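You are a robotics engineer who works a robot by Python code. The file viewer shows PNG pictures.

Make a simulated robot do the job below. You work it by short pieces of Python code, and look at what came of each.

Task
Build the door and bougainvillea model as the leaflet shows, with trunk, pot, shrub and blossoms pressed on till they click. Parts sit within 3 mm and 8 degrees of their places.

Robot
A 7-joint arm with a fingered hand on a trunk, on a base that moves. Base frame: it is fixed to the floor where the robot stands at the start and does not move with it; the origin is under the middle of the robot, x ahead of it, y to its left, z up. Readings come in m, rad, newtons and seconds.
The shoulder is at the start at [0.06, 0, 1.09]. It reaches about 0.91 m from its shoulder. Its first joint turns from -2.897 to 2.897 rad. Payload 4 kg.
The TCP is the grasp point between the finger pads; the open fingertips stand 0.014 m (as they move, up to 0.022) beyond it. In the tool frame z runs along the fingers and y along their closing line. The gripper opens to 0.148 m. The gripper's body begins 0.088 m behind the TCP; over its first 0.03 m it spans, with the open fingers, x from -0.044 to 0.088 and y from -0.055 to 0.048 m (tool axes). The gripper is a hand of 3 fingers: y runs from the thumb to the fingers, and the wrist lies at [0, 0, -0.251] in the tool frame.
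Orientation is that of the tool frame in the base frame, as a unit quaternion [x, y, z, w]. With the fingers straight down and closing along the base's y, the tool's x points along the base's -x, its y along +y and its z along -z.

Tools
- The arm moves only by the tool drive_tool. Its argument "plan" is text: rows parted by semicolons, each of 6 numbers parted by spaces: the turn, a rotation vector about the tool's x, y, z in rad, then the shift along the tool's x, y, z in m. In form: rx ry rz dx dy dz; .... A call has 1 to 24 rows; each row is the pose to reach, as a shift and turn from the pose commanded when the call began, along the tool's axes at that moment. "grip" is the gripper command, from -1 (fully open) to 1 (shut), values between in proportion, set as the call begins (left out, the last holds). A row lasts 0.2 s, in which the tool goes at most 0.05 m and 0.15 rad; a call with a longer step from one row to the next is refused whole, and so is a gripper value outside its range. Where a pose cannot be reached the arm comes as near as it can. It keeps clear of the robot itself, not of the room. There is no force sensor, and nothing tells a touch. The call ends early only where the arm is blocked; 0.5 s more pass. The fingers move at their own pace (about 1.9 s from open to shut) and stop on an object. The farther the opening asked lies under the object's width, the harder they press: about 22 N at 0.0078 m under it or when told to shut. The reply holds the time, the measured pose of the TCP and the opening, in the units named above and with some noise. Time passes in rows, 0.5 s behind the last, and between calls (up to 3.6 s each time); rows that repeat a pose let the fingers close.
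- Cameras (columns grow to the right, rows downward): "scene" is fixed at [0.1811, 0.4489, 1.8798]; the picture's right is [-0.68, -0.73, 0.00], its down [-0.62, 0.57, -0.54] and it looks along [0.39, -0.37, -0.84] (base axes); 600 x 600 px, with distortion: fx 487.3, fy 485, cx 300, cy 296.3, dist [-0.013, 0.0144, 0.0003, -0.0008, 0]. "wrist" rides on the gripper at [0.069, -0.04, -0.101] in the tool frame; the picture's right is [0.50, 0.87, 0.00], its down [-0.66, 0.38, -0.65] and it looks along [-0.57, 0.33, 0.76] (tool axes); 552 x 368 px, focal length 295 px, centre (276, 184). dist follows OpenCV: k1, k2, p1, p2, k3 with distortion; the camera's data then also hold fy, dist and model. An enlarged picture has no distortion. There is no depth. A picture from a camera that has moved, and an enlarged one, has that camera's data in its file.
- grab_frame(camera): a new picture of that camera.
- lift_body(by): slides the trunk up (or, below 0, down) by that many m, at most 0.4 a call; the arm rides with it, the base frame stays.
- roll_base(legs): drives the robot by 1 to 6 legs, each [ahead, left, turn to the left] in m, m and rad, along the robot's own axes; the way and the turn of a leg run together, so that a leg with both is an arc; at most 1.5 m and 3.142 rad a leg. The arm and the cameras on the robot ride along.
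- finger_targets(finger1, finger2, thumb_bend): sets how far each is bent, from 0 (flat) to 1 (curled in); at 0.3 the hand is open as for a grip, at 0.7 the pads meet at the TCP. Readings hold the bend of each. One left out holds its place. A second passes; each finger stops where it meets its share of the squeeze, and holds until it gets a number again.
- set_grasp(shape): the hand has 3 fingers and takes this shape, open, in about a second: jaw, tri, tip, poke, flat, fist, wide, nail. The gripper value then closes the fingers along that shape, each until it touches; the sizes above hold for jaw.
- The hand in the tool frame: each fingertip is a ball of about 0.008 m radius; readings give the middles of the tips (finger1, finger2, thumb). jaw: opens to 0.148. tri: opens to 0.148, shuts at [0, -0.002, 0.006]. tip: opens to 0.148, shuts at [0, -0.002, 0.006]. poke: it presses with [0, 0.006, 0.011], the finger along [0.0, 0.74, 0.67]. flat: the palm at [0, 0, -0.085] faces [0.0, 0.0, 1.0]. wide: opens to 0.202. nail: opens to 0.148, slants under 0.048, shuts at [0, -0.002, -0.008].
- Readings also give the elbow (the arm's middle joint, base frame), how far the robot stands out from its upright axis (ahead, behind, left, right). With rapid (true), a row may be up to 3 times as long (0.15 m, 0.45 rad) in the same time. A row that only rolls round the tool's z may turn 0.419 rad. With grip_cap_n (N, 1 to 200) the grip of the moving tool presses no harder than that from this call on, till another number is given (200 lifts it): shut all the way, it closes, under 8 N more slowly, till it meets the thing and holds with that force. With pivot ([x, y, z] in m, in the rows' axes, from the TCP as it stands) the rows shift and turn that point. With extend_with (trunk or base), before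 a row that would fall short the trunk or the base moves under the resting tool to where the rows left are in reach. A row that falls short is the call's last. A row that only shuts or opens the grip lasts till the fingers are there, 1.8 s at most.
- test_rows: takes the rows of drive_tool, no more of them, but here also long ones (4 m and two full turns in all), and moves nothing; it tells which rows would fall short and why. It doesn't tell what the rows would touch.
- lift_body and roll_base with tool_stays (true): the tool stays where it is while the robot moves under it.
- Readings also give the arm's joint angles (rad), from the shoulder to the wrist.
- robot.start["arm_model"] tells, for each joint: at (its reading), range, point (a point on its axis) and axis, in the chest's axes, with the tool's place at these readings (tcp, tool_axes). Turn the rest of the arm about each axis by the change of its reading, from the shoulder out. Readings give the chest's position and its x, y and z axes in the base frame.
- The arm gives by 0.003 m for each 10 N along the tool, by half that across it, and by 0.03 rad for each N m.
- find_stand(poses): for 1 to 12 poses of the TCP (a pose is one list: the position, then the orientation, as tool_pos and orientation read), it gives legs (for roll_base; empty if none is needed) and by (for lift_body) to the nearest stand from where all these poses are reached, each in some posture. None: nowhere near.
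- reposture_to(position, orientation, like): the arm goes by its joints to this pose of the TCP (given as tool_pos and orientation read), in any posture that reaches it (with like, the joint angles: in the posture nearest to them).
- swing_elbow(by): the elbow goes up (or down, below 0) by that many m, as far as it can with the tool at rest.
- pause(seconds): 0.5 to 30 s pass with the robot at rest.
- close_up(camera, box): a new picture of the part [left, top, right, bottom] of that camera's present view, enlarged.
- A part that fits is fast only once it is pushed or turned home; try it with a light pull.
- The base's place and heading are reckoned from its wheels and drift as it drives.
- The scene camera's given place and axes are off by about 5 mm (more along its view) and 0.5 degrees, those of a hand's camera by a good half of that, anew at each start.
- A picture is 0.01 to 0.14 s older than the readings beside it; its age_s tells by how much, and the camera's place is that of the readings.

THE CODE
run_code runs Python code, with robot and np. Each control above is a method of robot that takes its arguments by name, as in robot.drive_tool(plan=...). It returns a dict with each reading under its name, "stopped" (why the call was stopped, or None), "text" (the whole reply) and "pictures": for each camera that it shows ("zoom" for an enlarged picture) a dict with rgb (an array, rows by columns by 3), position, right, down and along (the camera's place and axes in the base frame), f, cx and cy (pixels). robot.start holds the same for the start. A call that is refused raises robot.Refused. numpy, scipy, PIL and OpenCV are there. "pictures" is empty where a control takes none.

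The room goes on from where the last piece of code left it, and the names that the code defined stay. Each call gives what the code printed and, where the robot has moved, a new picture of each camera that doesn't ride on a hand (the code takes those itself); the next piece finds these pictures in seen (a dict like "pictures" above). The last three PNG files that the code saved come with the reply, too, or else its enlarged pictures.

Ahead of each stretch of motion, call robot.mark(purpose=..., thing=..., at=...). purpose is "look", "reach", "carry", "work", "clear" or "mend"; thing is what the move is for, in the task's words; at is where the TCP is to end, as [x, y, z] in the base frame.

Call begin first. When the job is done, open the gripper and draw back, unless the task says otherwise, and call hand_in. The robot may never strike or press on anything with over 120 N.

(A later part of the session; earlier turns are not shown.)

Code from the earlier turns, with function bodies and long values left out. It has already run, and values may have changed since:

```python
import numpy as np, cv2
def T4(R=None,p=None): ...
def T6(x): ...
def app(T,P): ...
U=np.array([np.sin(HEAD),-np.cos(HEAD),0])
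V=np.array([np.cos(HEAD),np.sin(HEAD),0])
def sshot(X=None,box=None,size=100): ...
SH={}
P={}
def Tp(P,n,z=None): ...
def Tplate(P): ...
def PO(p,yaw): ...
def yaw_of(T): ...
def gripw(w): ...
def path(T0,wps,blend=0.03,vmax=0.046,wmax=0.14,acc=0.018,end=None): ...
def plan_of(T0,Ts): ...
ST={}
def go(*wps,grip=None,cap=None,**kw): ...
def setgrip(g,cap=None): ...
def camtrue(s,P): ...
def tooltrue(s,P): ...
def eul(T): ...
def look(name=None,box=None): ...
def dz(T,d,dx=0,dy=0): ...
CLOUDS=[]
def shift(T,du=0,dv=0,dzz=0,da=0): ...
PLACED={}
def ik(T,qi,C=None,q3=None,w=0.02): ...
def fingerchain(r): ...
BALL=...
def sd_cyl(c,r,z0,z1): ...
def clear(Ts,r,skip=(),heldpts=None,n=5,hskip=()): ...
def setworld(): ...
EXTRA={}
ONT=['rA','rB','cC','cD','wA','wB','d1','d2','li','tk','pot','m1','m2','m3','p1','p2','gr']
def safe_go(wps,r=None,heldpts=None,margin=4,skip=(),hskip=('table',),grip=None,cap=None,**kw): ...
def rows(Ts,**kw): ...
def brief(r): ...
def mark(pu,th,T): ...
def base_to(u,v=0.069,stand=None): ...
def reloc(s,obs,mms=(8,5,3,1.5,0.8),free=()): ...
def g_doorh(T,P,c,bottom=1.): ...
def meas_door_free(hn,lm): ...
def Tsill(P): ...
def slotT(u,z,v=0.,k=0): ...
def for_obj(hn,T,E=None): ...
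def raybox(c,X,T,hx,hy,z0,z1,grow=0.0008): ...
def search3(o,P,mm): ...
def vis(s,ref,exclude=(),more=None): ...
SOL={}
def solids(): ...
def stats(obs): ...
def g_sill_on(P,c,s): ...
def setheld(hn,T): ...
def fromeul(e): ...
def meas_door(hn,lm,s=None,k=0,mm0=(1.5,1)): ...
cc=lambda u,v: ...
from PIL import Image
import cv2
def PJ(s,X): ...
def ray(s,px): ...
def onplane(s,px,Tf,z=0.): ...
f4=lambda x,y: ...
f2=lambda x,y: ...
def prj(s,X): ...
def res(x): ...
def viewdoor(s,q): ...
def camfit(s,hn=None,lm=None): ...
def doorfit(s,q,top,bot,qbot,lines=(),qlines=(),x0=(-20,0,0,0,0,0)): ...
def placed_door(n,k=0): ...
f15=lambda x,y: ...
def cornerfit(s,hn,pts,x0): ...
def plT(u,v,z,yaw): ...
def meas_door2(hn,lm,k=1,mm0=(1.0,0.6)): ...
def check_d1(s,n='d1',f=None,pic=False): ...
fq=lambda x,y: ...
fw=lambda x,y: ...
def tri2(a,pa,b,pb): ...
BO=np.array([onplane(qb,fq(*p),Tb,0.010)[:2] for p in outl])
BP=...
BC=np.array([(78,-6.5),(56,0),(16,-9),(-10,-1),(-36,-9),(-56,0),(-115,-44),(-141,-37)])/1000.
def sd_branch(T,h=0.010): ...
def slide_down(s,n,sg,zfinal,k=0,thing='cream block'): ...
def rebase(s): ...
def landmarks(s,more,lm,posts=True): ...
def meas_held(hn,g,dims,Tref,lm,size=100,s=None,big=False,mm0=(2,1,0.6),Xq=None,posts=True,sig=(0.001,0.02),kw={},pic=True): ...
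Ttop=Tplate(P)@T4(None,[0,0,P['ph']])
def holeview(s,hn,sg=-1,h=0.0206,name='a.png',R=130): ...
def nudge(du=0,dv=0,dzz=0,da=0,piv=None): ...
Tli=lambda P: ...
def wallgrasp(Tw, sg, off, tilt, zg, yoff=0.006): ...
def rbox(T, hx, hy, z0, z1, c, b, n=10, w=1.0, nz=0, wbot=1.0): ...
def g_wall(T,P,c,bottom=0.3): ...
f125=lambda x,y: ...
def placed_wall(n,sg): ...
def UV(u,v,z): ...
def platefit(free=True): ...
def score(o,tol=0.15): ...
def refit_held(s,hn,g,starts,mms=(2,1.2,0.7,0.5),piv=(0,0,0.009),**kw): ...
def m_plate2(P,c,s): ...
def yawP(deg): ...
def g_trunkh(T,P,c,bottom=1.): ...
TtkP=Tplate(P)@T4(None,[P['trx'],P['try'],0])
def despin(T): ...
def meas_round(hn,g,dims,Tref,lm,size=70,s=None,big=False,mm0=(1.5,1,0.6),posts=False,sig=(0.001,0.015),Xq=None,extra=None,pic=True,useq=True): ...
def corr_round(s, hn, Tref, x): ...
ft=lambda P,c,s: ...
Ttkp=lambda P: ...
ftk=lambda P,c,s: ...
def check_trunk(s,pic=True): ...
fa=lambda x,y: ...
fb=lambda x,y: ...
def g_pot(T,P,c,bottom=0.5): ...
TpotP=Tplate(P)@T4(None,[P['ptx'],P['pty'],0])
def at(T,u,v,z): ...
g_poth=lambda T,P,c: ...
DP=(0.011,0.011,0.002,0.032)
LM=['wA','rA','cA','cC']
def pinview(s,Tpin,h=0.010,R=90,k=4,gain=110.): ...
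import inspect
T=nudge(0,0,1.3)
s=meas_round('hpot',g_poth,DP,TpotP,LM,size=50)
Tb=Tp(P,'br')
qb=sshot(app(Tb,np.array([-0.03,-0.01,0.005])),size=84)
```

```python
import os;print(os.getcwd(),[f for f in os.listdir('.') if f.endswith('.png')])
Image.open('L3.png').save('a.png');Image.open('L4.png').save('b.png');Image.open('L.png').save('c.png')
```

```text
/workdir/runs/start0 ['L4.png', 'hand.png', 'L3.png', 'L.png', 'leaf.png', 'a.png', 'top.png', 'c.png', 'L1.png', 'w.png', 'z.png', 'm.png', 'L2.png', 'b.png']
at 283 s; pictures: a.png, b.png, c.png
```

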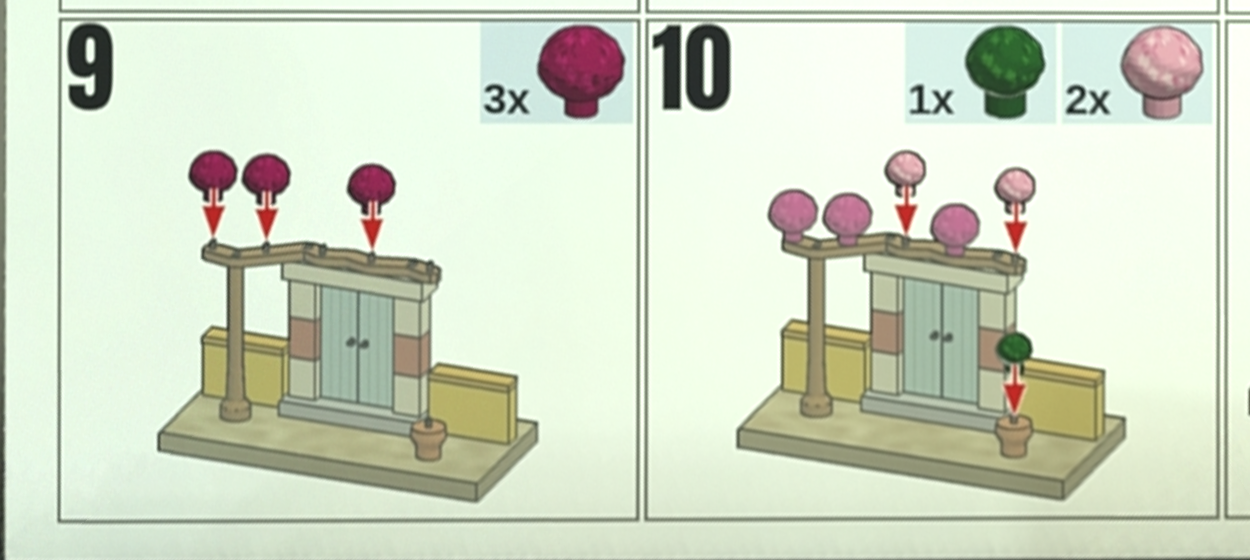

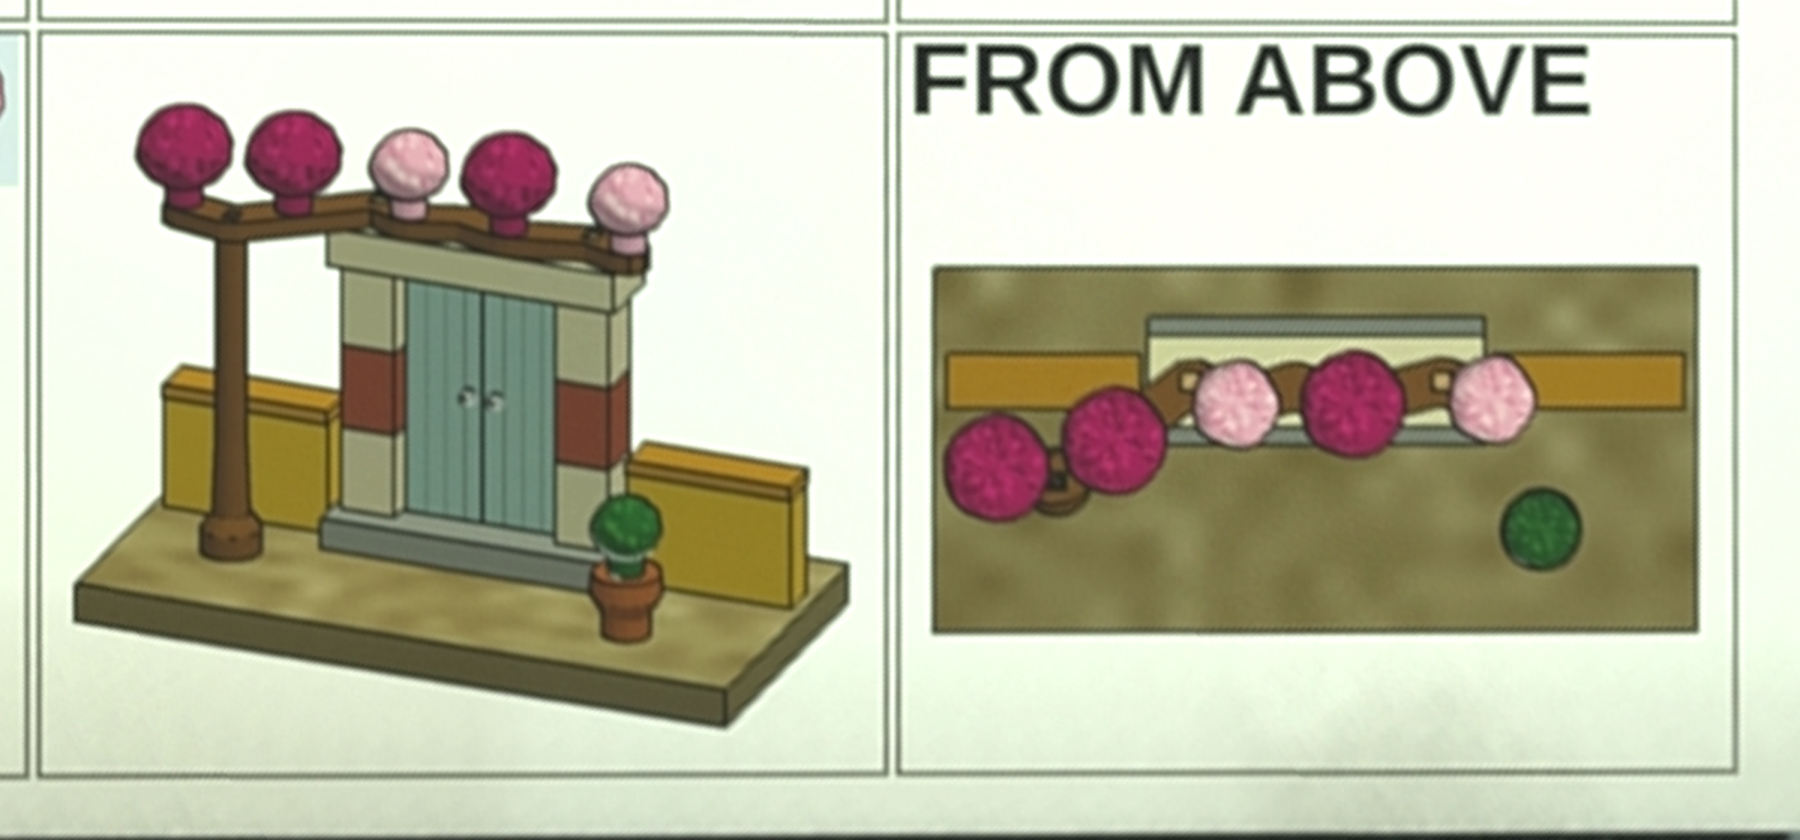

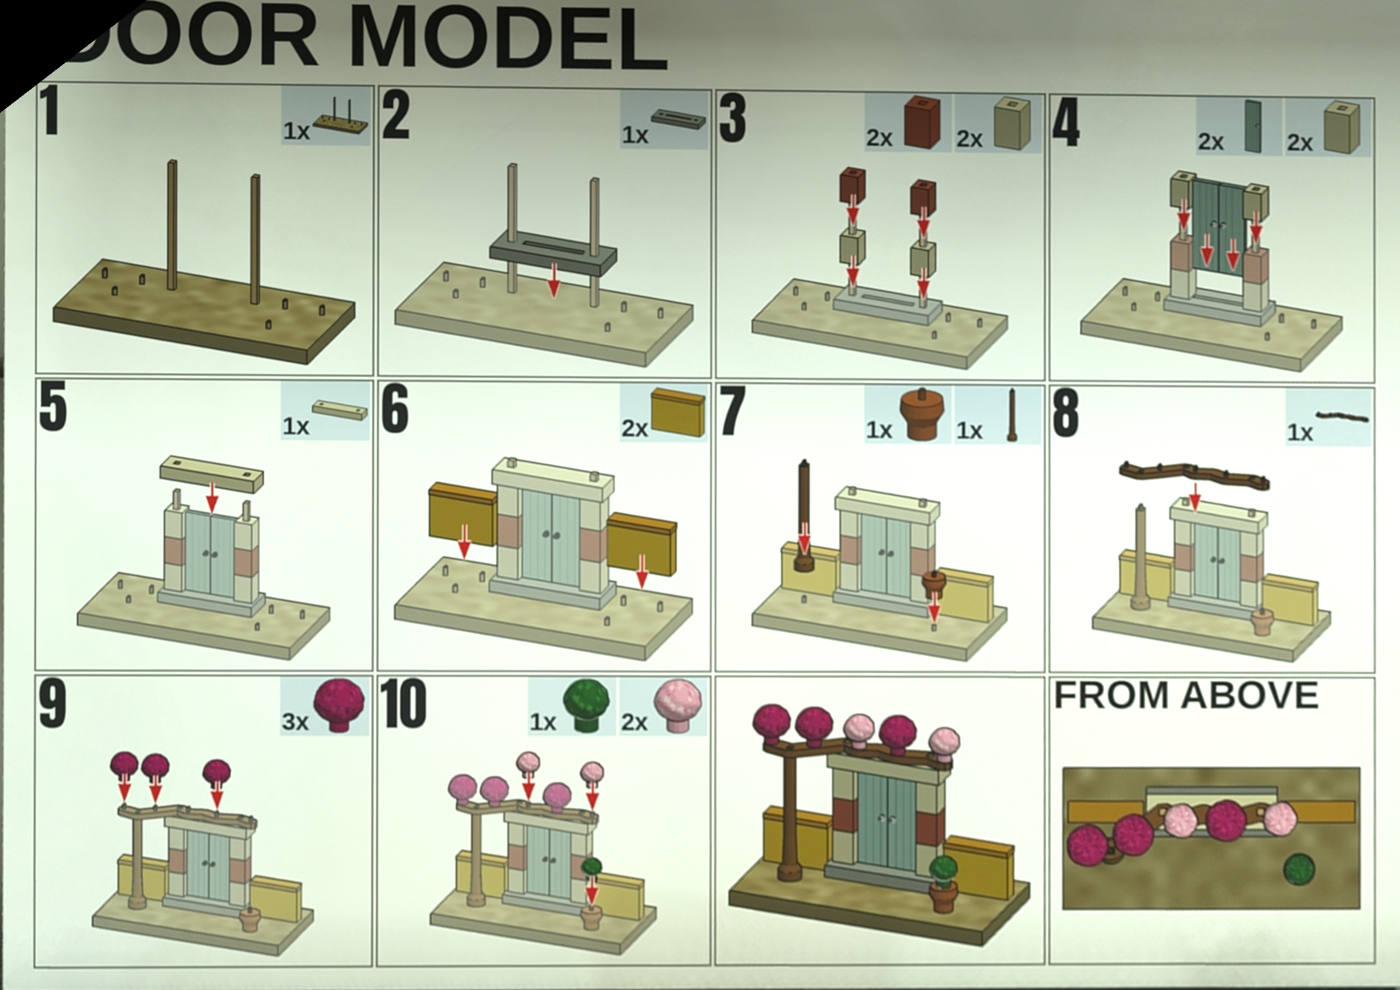

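```python
print(ST['r']['fingertips'],ST['r']['width']);print(ST['r']['text'][:1500])
B=np.array(BO)
x,y=B[:,0],B[:,1];x1,y1=np.roll(x,-1),np.roll(y,-1);cr=x*y1-x1*y;A=cr.sum()/2
print('area',A*1e6,'com',((x+x1)*cr).sum()/6/A*1000,((y+y1)*cr).sum()/6/A*1000)
print([ (w,round(float(gripw(w)),3)) for w in (0.02,0.03,0.04,0.05,0.06,0.08)])
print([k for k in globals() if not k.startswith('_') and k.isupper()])
Image.fromarray(s['rgb'][300:900,600:1600]).save('a.png')
```

```text
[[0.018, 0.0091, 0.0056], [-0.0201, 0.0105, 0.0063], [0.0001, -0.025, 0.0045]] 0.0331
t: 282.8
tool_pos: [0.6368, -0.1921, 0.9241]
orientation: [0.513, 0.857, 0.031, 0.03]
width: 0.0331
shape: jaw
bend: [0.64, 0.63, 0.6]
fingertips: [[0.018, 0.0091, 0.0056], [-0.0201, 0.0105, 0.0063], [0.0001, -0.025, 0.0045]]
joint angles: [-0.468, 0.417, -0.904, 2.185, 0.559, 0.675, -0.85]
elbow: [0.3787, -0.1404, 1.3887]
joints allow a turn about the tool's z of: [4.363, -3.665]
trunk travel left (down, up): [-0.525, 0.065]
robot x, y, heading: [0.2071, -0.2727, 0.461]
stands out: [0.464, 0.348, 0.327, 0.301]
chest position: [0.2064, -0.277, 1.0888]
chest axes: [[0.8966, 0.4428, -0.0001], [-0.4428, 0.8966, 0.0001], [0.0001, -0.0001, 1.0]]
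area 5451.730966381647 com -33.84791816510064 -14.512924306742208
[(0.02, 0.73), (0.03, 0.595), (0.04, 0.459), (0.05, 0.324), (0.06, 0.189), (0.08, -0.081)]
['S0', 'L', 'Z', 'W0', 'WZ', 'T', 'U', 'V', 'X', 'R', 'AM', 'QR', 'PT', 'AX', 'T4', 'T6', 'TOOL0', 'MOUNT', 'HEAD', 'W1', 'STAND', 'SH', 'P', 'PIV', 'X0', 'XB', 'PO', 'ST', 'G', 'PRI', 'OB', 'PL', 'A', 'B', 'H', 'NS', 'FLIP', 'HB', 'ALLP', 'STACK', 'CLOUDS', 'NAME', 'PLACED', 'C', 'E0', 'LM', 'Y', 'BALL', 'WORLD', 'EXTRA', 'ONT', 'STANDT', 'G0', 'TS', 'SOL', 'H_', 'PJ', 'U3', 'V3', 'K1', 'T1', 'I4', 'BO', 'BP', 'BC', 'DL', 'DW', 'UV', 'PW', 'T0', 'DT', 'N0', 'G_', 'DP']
at 283 s; pictures: a.png
```

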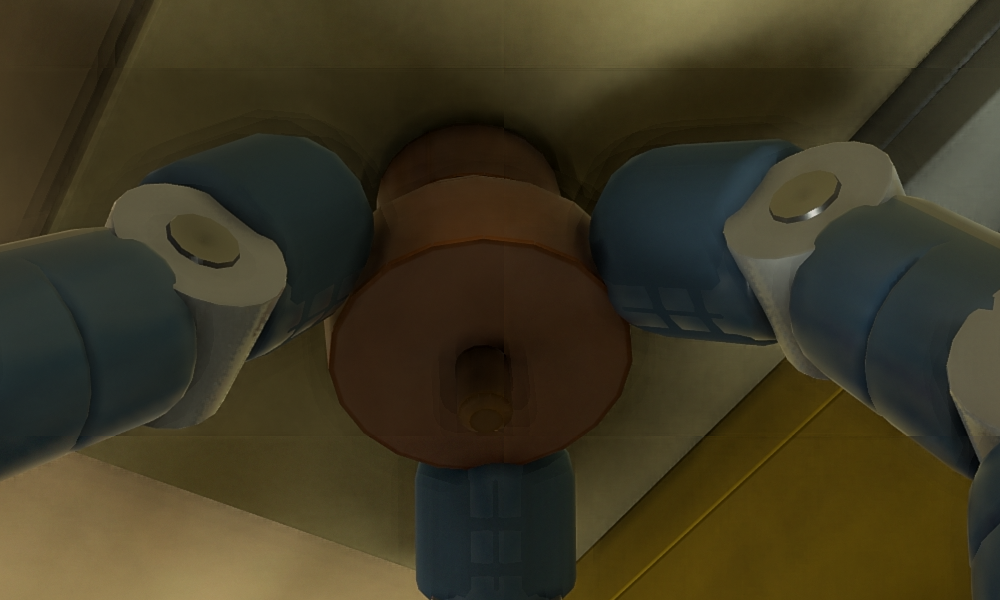

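```python
print(list(s.keys()))
out=[]
for k,v in SH.items():
    r=v.get('r') or v.get('reading')
    if 'tips' in v: out.append((k,np.round(np.array(v['tips'])*1000,1).tolist()))
    elif r: out.append((k,r['width'],np.round(np.array(r['fingertips'])*1000,1).tolist()))
for o in out[::4]: print(o)
print(len(SH),BALL if not hasattr(BALL,'shape') else BALL.shape, list(CLOUDS.keys()) if hasattr(CLOUDS,'keys') else type(CLOUDS))
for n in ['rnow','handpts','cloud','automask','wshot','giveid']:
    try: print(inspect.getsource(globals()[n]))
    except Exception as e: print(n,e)
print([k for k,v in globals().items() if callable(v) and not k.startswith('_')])
Image.open('hand.png').save('a.png')
```

```text
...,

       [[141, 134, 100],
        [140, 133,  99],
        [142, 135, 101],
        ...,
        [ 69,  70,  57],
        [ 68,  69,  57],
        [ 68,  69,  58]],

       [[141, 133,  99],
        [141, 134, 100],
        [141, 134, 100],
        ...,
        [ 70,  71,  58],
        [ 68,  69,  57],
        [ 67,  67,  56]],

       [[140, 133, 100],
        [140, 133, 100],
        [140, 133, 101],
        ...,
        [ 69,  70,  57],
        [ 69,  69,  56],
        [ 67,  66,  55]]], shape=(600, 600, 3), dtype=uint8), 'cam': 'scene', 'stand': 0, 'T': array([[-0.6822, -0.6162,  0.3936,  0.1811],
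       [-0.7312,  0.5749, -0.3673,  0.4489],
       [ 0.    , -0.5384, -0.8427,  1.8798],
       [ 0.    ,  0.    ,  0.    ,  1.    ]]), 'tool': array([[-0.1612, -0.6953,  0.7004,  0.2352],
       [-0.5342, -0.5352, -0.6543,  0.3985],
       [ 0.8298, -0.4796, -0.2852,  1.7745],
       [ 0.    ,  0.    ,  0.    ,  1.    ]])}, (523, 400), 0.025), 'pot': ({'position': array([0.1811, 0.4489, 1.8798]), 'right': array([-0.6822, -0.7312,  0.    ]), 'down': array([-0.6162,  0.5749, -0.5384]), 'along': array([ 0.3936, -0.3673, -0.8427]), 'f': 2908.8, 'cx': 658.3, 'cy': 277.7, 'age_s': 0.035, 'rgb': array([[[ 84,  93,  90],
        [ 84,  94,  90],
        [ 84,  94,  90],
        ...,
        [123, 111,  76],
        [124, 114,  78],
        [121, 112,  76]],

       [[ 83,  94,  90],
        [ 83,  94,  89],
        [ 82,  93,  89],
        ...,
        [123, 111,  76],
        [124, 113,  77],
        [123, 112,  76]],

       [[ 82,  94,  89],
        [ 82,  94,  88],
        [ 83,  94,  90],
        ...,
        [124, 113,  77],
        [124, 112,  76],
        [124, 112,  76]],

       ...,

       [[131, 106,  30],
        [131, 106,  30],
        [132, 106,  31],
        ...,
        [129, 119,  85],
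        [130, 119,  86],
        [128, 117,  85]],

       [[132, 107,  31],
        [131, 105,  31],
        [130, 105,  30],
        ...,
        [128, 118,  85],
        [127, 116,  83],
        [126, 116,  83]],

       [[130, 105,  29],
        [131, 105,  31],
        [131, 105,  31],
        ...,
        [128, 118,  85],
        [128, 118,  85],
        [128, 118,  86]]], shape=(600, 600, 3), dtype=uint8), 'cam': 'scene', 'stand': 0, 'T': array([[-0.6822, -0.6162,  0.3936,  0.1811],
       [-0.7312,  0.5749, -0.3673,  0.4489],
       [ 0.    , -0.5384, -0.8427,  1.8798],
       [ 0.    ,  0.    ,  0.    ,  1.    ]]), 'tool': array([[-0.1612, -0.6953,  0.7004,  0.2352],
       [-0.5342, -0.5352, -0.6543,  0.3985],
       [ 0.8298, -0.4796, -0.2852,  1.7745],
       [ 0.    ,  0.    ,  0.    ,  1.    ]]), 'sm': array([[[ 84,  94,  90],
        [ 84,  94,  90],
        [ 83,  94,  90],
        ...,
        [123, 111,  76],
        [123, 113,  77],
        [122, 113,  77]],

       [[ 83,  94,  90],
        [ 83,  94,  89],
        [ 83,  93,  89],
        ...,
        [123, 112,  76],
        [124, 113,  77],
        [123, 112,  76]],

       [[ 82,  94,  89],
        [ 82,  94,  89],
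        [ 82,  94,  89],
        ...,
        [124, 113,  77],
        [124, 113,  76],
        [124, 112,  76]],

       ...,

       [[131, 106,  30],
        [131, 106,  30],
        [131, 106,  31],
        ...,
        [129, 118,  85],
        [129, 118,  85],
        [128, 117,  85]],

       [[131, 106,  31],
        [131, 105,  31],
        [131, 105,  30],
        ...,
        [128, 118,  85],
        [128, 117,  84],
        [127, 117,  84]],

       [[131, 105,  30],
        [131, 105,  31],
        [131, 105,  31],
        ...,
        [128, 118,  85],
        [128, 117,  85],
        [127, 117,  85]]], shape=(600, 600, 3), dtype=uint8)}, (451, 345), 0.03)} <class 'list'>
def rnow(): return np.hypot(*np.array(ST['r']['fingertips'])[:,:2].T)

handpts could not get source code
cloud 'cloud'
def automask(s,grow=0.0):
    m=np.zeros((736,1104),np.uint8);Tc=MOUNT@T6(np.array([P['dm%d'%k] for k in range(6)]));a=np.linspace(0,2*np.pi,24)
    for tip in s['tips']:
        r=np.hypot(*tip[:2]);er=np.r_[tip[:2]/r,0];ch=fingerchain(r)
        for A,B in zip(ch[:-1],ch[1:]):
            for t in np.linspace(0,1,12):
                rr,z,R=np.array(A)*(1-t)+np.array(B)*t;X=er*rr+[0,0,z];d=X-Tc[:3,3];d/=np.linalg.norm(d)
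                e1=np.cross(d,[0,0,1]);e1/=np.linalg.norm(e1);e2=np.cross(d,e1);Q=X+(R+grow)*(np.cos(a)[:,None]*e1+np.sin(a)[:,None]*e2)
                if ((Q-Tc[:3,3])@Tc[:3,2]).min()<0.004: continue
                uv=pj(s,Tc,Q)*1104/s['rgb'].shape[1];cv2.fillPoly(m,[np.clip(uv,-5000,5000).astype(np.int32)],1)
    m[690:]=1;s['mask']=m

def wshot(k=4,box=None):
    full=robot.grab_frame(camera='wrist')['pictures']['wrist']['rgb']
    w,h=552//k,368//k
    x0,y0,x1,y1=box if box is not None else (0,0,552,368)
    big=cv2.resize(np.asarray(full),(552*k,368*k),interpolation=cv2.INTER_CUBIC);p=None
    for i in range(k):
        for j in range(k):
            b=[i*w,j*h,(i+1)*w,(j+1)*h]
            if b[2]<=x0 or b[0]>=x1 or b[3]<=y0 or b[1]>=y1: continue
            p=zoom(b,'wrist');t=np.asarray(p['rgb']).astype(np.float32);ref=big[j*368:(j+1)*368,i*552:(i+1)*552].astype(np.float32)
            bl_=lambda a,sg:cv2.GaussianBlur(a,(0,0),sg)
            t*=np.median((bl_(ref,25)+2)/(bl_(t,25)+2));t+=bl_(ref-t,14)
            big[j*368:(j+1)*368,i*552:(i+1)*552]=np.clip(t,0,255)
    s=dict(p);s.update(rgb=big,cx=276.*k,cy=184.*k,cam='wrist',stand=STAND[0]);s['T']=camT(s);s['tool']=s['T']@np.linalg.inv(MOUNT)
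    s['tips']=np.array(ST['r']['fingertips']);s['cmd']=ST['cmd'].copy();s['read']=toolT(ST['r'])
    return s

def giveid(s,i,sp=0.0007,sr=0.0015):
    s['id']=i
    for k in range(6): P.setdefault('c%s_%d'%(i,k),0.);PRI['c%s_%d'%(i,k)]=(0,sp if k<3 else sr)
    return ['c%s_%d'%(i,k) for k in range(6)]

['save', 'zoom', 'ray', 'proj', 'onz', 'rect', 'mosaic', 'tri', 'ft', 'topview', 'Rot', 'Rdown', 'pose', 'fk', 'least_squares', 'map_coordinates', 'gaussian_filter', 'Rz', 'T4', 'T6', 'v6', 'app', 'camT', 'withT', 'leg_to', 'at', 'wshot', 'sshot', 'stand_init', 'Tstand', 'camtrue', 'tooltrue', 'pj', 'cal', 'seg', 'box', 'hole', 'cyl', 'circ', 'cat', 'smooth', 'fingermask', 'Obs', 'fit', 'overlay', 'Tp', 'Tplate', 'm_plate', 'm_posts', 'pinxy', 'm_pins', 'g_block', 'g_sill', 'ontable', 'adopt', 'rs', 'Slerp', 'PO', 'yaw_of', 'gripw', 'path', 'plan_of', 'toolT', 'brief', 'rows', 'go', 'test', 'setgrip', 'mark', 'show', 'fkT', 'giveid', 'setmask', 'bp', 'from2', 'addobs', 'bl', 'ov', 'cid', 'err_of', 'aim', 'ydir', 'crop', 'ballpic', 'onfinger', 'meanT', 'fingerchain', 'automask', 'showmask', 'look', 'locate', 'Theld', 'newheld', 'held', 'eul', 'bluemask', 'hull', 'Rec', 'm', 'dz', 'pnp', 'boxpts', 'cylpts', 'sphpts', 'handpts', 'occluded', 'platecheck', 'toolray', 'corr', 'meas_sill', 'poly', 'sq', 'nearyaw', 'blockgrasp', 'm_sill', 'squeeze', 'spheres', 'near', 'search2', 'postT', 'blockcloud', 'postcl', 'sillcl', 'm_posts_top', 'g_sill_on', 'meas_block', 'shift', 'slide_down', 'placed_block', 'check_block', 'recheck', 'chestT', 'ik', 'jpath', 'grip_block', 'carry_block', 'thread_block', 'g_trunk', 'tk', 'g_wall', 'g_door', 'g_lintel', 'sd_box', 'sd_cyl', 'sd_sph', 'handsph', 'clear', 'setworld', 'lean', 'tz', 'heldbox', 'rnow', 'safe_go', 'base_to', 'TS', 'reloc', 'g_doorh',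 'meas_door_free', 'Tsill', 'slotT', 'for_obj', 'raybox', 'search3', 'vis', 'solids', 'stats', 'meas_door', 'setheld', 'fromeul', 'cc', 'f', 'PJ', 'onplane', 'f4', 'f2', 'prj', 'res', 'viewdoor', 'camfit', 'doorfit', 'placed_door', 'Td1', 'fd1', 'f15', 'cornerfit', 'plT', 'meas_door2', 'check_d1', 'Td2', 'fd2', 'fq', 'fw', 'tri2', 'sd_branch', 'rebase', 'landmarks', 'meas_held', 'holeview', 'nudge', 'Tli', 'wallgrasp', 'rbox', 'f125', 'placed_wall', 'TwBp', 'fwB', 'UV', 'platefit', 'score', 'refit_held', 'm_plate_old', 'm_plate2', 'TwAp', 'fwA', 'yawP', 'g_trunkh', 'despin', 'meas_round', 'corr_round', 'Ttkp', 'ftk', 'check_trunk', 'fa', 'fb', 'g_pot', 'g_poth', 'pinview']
at 283 s; pictures: a.png
```

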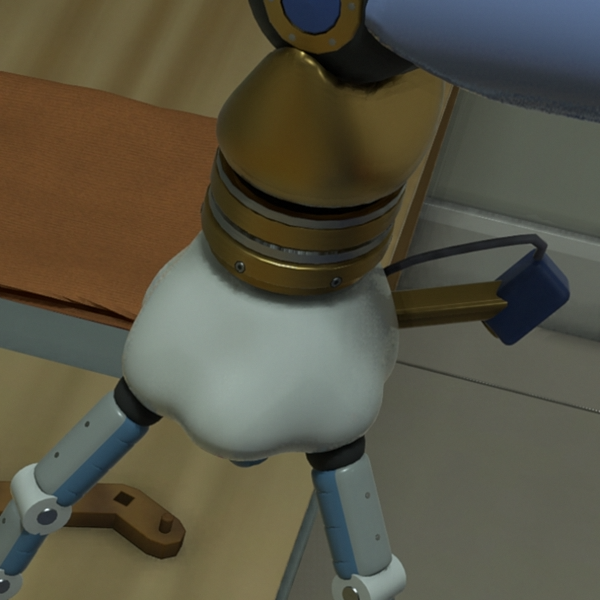

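```python
out=[]
for k,v in SH.items():
    if 'tips' in v:
        t=np.array(v['tips']);out.append((k,np.round(np.hypot(t[:,0],t[:,1])*1000).astype(int).tolist(),np.round(t[:,2]*1000,1).tolist()))
for o in out[::3]: print(o)
print(fingerchain(0.0215),fingerchain(0.032))
print([k for k in P if not k.startswith('c') or len(k)<5][:200])
```

```text
('w2', [63, 63, 63], [6.0, 5.9, 5.4])
('w4', [69, 70, 70], [6.1, 6.4, 6.2])
('w7', [70, 71, 69], [5.7, 6.7, 5.5])
('w10', [54, 54, 57], [5.7, 5.4, 6.8])
('w13', [35, 32, 49], [5.3, 5.4, 6.0])
('w16', [35, 32, 49], [5.3, 5.1, 6.0])
('w19', [33, 30, 48], [3.8, 4.4, 6.3])
('w22', [20, 24, 19], [5.0, 4.9, 5.0])
('w31', [21, 25, 18], [6.5, 5.3, 5.6])
('w34', [38, 38, 37], [5.6, 6.0, 6.0])
('w37', [22, 23, 15], [4.7, 5.5, 3.7])
('w40', [38, 40, 38], [6.3, 5.4, 4.8])
('w43', [24, 22, 16], [5.5, 4.7, 5.3])
('w46', [23, 22, 15], [5.0, 4.7, 4.7])
('w49', [21, 23, 17], [6.4, 5.9, 4.7])
('w52', [22, 23, 16], [6.2, 6.4, 4.6])
('wS2', [36, 35, 36], [6.0, 5.3, 5.6])
('w57', [9, 8, 15], [3.6, 3.9, 5.3])
('w60', [9, 8, 14], [3.6, 3.9, 6.0])
('w63', [6, 7, 13], [4.1, 4.3, 4.9])
('w66', [8, 8, 11], [4.5, 3.5, 5.3])
('w69', [8, 8, 11], [4.5, 3.5, 5.3])
('wbranch1', [26, 25, 25], [5.6, 6.4, 5.9])
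('w74', [9, 7, 15], [4.3, 4.9, 6.1])
('w76', [9, 7, 15], [4.3, 4.9, 6.1])
('w79', [9, 7, 15], [4.3, 4.9, 6.1])
('w82', [38, 38, 38], [5.8, 5.6, 5.6])
('w85', [22, 21, 19], [6.0, 5.8, 5.1])
('w88', [23, 21, 19], [5.9, 5.8, 5.1])
('w91', [24, 20, 17], [6.2, 4.7, 4.7])
('w94', [24, 20, 17], [5.8, 6.2, 5.0])
('w97', [34, 32, 32], [6.1, 6.8, 5.5])
('wleft2', [44, 43, 43], [6.1, 6.2, 4.8])
('w102', [26, 27, 36], [4.7, 4.1, 5.7])
('w105', [22, 24, 36], [3.8, 2.7, 5.7])
('w108', [23, 25, 36], [3.3, 4.2, 5.7])
('w111', [42, 42, 43], [5.2, 6.4, 6.1])
('w113', [12, 17, 24], [5.0, 4.3, 6.4])
('w116', [8, 13, 24], [3.5, 3.2, 6.4])
('w119', [8, 13, 24], [3.5, 3.2, 6.4])
('w122', [41, 40, 41], [6.2, 6.4, 6.6])
('w125', [9, 10, 24], [4.5, 2.4, 5.3])
('w128', [8, 10, 25], [4.0, 3.5, 5.9])
('w131', [8, 10, 25], [4.0, 3.5, 5.9])
('w134', [11, 16, 10], [5.4, 5.7, 5.0])
('w137', [11, 17, 10], [5.3, 4.9, 5.0])
('w140', [11, 17, 10], [5.3, 4.9, 4.9])
('w143', [11, 17, 10], [5.3, 5.1, 5.3])
('w146', [33, 35, 32], [5.7, 6.0, 6.3])
('w149', [21, 22, 25], [5.2, 5.0, 4.5])
('w152', [21, 22, 25], [5.2, 4.8, 4.5])
('w155', [20, 21, 25], [6.3, 5.2, 4.5])
('w158', [20, 22, 25], [5.6, 4.3, 4.5])
[(0.036, -0.088, 0.0115), (np.float64(0.050825), np.float64(-0.0393375), 0.0125), (np.float64(0.0352375), np.float64(-0.0096125), 0.0122), (0.0225, 0.009, 0.0118)] [(0.036, -0.088, 0.0115), (np.float64(0.0566), np.float64(-0.0417), 0.0125), (np.float64(0.0439), np.float64(-0.0104), 0.0122), (0.033, 0.009, 0.0118)]
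['ds0', 'dm0', 'ds1', 'dm1', 'ds2', 'dm2', 'ds3', 'dm3', 'ds4', 'dm4', 'ds5', 'dm5', 'st0x', 'st0y', 'st0a', 'st1x', 'st1y', 'st1a', 'st2x', 'st2y', 'st2a', 'st3x', 'st3y', 'st3a', 'st4x', 'st4y', 'st4a', 'st5x', 'st5y', 'st5a', 'st6x', 'st6y', 'st6a', 'st7x', 'st7y', 'st7a', 'st8x', 'st8y', 'st8a', 'st9x', 'st9y', 'st9a', 'st10x', 'st10y', 'st10a', 'st11x', 'st11y', 'st11a', 'zt', 'plh', 'pla', 'plhx', 'plhy', 'pd', 'pw', 'ph', 'w1', 'w2', 'pinr', 'pinh', 'pinh2', 'bw', 'bh', 'hw', 'shx', 'shy', 'sh', 'shw', 'slx', 'sly', 'plx', 'ply', 'plo', 'trx', 'try', 'ptx', 'pty', 'sillx', 'silly', 'silla', 'rAx', 'rAy', 'rAa', 'cAx', 'cAy', 'cAa', 'cBx', 'cBy', 'cBa', 'cCx', 'cCy', 'cCa', 'rBx', 'rBy', 'rBa', 'sill2x', 'sill2y', 'sill2a', 'hs_0', 'hs_1', 'hs_2', 'hs_3', 'hs_4', 'hs_5', 'sill3x', 'sill3y', 'sill3a', 'hs2_0', 'hs2_1', 'hs2_2', 'hs2_3', 'hs2_4', 'hs2_5', 'sill4x', 'sill4y', 'sill4a', 'hs3_0', 'hs3_1', 'hs3_2', 'hs3_3', 'hs3_4', 'hs3_5', 'hs4_0', 'hs4_1', 'hs4_2', 'hs4_3', 'hs4_4', 'hs4_5', 'ssx', 'ssy', 'ssa', 'hA_0', 'hA_1', 'hA_2', 'hA_3', 'hA_4', 'hA_5', 'bvb', 'bvp', 'bvl', 'bvs', 'ssz', 'cApx', 'cApy', 'cApz', 'cApa', 'hB_0', 'hB_1', 'hB_2', 'hB_3', 'hB_4', 'hB_5', 'cBpx', 'cBpy', 'cBpz', 'cBpa', 'tkx', 'tky', 'tka', 'tkh', 'tkr1', 'tkr0', 'tkrb', 'tkhb', 'tkrp', 'wAx', 'wAy', 'wAa', 'wBx', 'wBy', 'wBa', 'whx', 'why', 'wh', 'wct', 'wcx', 'wcy', 'bvw', 'd1x', 'd1y', 'd1a', 'd2x', 'd2y', 'd2a', 'dhx', 'dhy', 'dh', 'cDx', 'cDy', 'cDa', 'lh', 'lhx', 'lhy', 'lix', 'liy', 'lia', 'm1x', 'm1y', 'm1a', 'm2x']
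at 283 s; pictures: none, as the robot has not moved
```

```python
def drawballs(sh,ref,balls,box,k=2,gain=0.6):
    x0,y0,x1,y1=box;im=cv2.resize(np.clip((sh['rgb'][y0:y1,x0:x1]/140.)**gain*255,0,255).astype(np.uint8),None,fx=k,fy=k,interpolation=cv2.INTER_CUBIC)
    Tt=tooltrue(ref,P);cam=camtrue(sh,P)[:3,3];a=np.linspace(0,2*np.pi,40)
    for c,R,col in balls:
        X=app(Tt,np.array(c));d=X-cam;d/=np.linalg.norm(d);e1=np.cross(d,[0,0,1]);e1/=np.linalg.norm(e1);e2=np.cross(d,e1)
        p,_=prj(sh,X+R*(np.cos(a)[:,None]*e1+np.sin(a)[:,None]*e2))
        for q_ in p: cv2.circle(im,(int((q_[0]-x0+.5)*k),int((q_[1]-y0+.5)*k)),2,col,-1)
    return im
w=SH['wbranch1'];t=w['tips'];r=np.hypot(t[:,0],t[:,1]).mean();er=np.array([[.866,.5],[-.866,.5],[0,-1]])
bs=[([*(e*r),0.006],0.008,(255,0,0)) for e in er]
Image.fromarray(drawballs(w,w,bs,(600,350,1600,900),k=2)).save('a.png')
bs=[(tt,0.008,(255,0,0)) for tt in s['tips']]
q=sshot(tooltrue(s,P)[:3,3],size=60)
Image.fromarray(drawballs(q,s,bs,(0,0,600,600),k=2)).save('b.png')
```

```text
at 283 s; pictures: a.png, b.png
```

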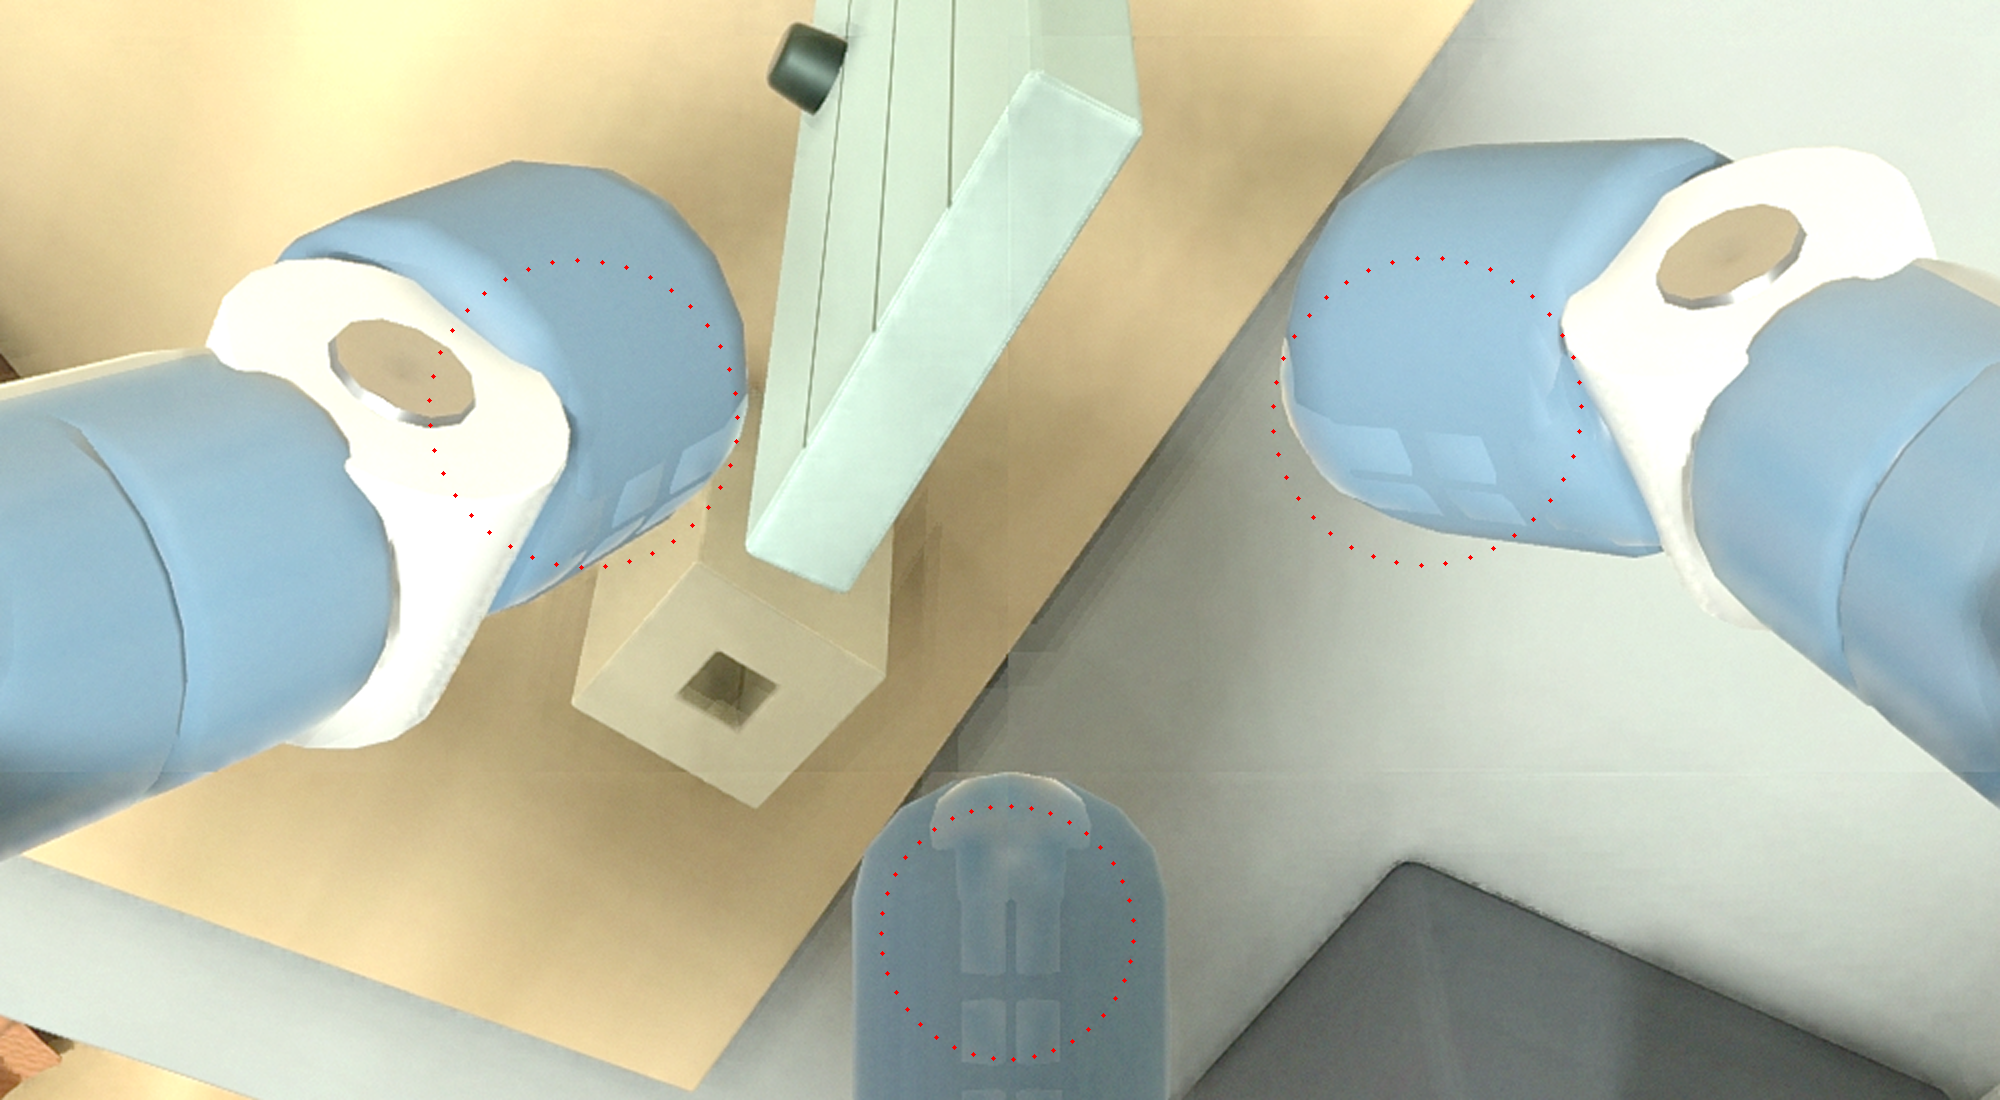

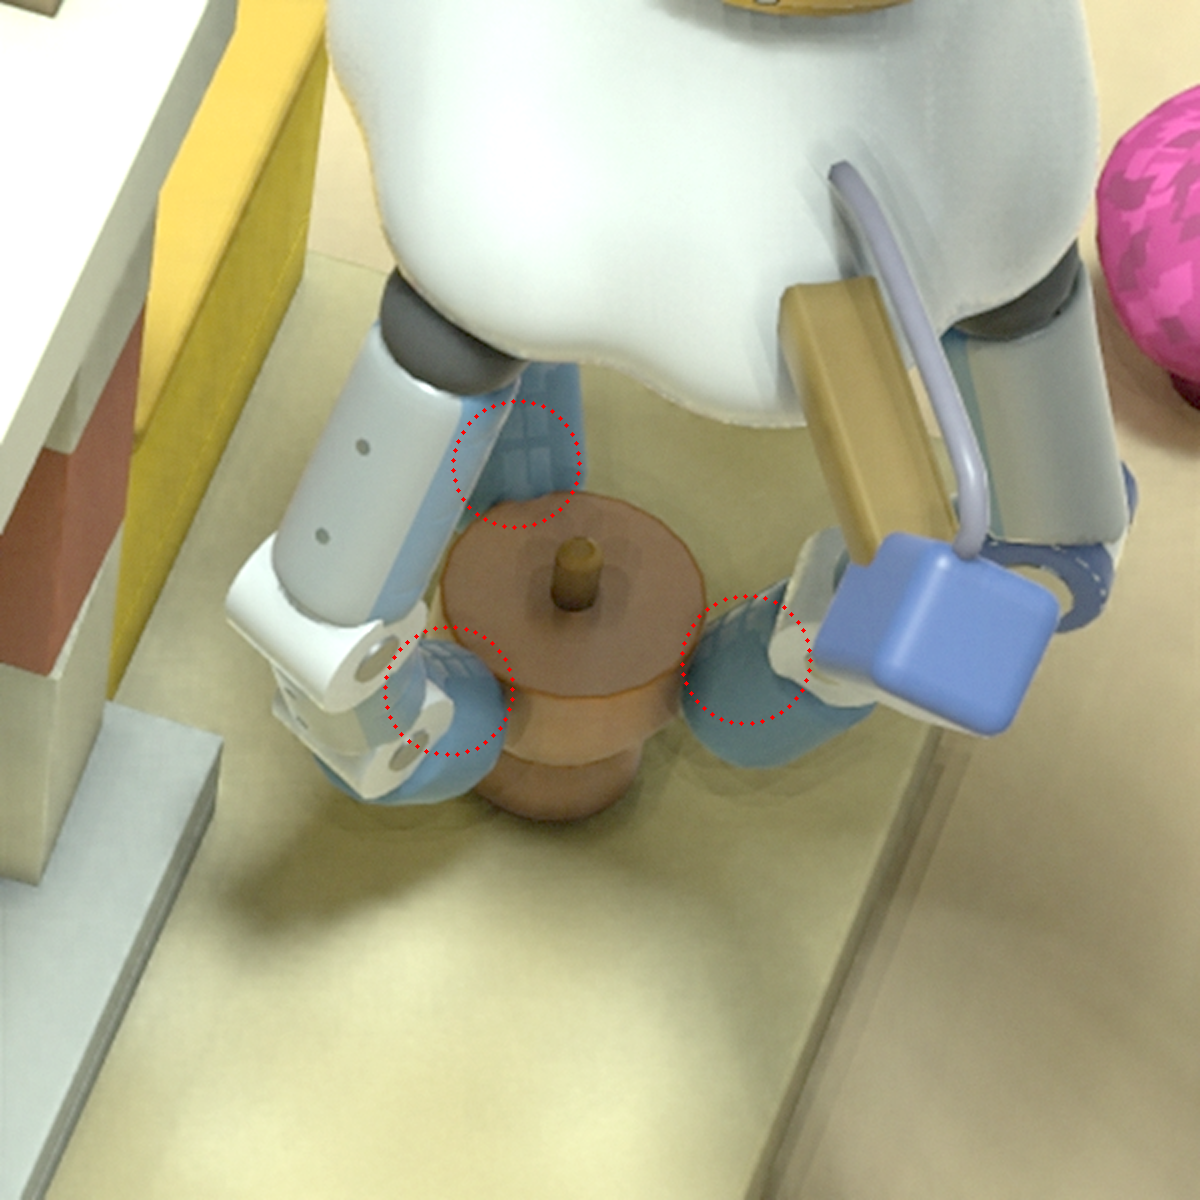

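```python
print({k:(type(v),type(v[0])) for k,v in PLACED.items()},PLACED['trunk'][0],list(SOL.keys()),list(EXTRA.keys()),ONT)
print(SOL['trunk'](),SOL['trunkb']())
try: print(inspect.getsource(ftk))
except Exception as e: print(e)
print(eul(np.linalg.inv(Tplate(P))@TpotP),eul(np.linalg.inv(Tplate(P))@Ttop),eul(np.linalg.inv(Tplate(P))@TtkP))
print({k:round(P[k]*1000,2) for k in ['ph','pd','pw','lpz','lh','tkh','tkr1','tkr0','tkrp','oh','ort','shw','hw','trx','try','ptx','pty','bvl','bvp']},DP)
print(np.degrees(yaw_of(ST['cmd'])-P['pla']))
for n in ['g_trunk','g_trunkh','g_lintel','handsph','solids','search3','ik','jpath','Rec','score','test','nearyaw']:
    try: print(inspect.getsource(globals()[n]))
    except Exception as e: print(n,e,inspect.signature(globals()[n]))
```

```text
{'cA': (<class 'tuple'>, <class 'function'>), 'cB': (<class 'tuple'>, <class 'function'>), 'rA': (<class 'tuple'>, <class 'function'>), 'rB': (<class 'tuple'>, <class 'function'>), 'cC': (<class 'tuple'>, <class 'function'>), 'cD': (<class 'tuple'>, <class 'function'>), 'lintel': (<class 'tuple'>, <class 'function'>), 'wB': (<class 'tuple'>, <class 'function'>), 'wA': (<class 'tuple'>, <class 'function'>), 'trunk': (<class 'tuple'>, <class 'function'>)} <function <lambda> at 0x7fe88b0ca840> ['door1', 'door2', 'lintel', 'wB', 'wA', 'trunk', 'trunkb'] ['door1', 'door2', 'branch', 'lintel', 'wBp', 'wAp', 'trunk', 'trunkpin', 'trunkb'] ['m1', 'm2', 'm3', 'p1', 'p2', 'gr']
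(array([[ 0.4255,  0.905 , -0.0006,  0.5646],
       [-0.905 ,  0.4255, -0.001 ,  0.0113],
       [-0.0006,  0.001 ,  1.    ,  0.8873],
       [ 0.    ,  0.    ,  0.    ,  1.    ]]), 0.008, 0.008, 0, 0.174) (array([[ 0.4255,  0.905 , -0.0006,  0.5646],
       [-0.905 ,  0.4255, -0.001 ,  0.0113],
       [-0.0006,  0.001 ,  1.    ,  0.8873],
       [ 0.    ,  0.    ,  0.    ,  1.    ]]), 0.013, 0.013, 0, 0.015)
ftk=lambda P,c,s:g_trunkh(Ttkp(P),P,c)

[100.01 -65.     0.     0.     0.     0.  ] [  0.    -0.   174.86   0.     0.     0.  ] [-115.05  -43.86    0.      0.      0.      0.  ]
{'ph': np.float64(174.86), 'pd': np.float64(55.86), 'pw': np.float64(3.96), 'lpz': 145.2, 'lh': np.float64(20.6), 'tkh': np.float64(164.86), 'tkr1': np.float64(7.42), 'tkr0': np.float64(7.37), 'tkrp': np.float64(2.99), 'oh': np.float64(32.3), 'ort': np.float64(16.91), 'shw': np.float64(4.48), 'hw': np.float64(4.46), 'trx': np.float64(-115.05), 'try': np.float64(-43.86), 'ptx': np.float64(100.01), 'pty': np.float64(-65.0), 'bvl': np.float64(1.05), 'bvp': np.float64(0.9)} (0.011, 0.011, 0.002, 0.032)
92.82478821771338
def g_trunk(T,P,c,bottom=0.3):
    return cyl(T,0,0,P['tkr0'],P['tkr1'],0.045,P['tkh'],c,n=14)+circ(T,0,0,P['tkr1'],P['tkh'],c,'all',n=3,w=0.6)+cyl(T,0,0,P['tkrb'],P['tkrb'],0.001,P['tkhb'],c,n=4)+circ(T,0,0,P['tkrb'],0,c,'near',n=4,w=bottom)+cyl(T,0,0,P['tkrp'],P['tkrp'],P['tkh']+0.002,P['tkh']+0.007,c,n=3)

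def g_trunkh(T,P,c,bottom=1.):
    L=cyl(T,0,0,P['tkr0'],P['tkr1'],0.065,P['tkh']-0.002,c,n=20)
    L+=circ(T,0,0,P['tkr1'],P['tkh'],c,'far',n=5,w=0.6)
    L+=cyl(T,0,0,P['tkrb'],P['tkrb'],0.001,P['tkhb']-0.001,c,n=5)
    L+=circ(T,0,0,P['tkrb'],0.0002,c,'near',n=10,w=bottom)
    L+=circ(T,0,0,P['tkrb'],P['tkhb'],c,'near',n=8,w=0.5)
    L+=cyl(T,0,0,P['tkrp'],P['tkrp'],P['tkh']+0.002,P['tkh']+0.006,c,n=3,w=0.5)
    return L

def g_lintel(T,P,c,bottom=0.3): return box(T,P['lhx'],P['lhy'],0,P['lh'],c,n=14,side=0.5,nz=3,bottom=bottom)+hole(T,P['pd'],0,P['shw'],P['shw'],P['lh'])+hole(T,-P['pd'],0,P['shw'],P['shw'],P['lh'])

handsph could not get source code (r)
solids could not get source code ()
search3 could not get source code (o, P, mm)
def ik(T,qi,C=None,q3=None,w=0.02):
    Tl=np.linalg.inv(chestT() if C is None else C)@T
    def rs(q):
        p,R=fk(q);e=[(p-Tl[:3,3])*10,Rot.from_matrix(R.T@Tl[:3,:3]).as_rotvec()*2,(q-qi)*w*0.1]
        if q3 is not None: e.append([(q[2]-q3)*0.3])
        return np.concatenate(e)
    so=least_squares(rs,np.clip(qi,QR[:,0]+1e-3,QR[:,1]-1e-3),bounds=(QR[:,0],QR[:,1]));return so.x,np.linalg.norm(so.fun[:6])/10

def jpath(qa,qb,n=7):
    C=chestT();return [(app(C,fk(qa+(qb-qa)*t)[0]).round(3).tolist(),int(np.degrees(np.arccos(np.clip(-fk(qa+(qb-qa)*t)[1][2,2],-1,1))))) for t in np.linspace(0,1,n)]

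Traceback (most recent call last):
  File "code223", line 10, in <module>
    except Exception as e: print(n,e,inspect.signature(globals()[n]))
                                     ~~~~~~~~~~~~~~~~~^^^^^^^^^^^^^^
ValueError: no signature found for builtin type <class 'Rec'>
at 283 s; pictures: none, as the robot has not moved
```

```python
for k,v in zip(['popu','popv','popz','poprx','popry'],[-0.0003,-0.0001,0.0003,0,0]): P[k]=v
Tpop=lambda P:Tplate(P)@T6(np.array([P['ptx']+P['popu'],P['pty']+P['popv'],P['popz'],P['poprx'],P['popry'],0]))
fpo=lambda P,c,s:g_pot(Tpop(P),P,c,bottom=0.5)
PLACED['pot']=(Tpop,fpo);SOL['pot']=lambda:(Tpop(P),0.014,0.014,0,0.032)
c_=Tpop(P)[:3,3];EXTRA['potp']=sd_cyl(c_[:2],0.018,c_[2],c_[2]+0.0325);EXTRA['potpin']=sd_cyl(c_[:2],0.003,c_[2],c_[2]+0.041);setworld()
zt=P['zt'];Tb=Tp(P,'br')
GB=np.array([-0.0345,-0.0122])
yb=P['bra']-np.pi/2
Tg=PO(np.r_[app(Tb,np.r_[GB,0])[:2],zt+0.020],yb);print(Tg[:3,3]@U,Tg[:3,3]@V,np.degrees(yb-P['pla']))
T0=ST['cmd'];W1=T0@T4(None,[0,0,-0.03]);W1=shift(W1,0.001,-0.004,0)
W2=PO(shift(T0,0.035,-0.04,0.075)[:3,3],yawP(80))
W3=dz(Tg,0.075);W3=PO(W3[:3,3]-U*0.04,yb+0.15);W4=dz(Tg,0.045)
Ts=path(T0,[W1,W2,W3,W4]);print(len(Ts))
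for cl in clear([T0]+Ts,np.array([0.033]*3),n=6): print(cl)
print(robot.test_rows(plan=plan_of(T0,Ts))['text'])
q0=np.array(ST['r']['joint_angles'] if 'joint_angles' in ST['r'] else ST['r']['joint angles']);q1,e=ik(Tg,q0);print(q1.round(2),e)
Tpl=PO(app(Tplate(P),np.r_[GB,0.1656+0.02]),yawP(-90));q1b=q1.copy();q1b[6]+=1.9;print(ik(Tpl,q1b))
```

```text
0.7966168929944876 0.5421270495488145 -16.803169343748888
17
(5.7, 'potp', 'thd', np.float64(0.0))
(10.2, 'lintel', 'palm', np.float64(0.0))
(15.6, 'wAp', 'f2m', np.float64(0.0))
(15.7, 'sill', 'f1d', np.float64(0.0))
(15.7, 'stackR', 'f1p', np.float64(0.0))
(18.9, 'plate', 'thd', np.float64(0.0))
every row is in reach
fingertips at the last pose, as now bent (base frame): [[0.856, -0.487, 0.925], [0.819, -0.494, 0.924], [0.833, -0.456, 0.925]]
[-1.19 -0.47 -1.4   1.89 -0.64  0.53 -3.  ] 0.09100126691770256
(array([-1.708 , -0.1978, -0.9331,  2.072 , -0.0326,  0.93  , -1.2241]), np.float64(1.5556361753856702e-07))
at 283 s; pictures: scene
```

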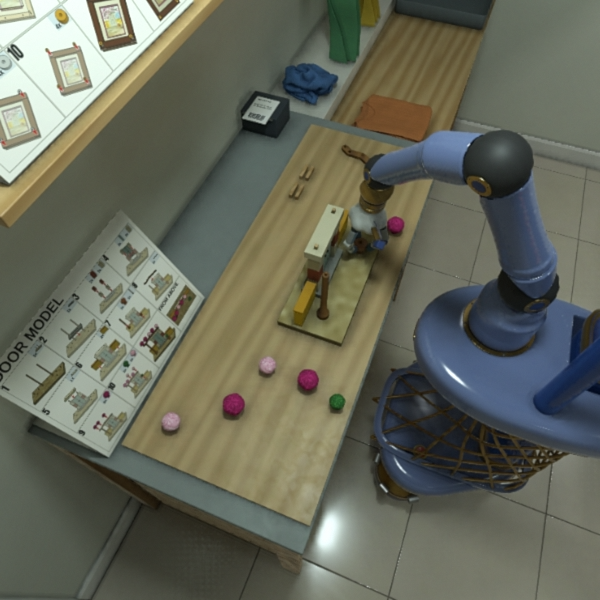

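```python
Tup=dz(Tg,0.24);Tup=PO(Tup[:3,3]-U*0.15,yawP(-50))
print(robot.test_rows(plan=plan_of(T0,[W2,W4,Tg,Tup,dz(Tpl,0.04),Tpl]))['text'][:300])
mark('clear','pot',W1);setgrip(gripw(0.049))
mark('reach','branch',W4);safe_go([W1,W2,W3,W4],margin=3)
s=look();Image.fromarray(s['rgb']).save('a.png')
```

```text
every row is in reach
fingertips at the last pose, as now bent (base frame): [[0.626, -0.069, 1.065], [0.609, -0.035, 1.064], [0.649, -0.038, 1.065]]
t 284.1 pos [0.6369, -0.1903, 0.9247] w 0.05 q [-0.473, 0.414, -0.906, 2.183, 0.557, 0.675, -0.846] chest z 1.089 stopped None
[[0.0283, 0.0158, 0.0064], [-0.0273, 0.0157, 0.0059], [0.0, -0.0325, 0.0057]] [0.57, 0.57, 0.56]
clear [(4.3, 'potp', 'f2d', 0.0), (10.2, 'lintel', 'palm', 0.0), (15.8, 'stackR', 'f1p', 0.0), (15.9, 'sill', 'f1d', 0.0)]
t 288.0 pos [0.8364, -0.4786, 0.9303] w 0.0494 q [0.459, 1.178, -1.038, 0.897, 0.935, 1.436, 0.675] chest z 1.0884 stopped None
at 288 s; pictures: scene
```

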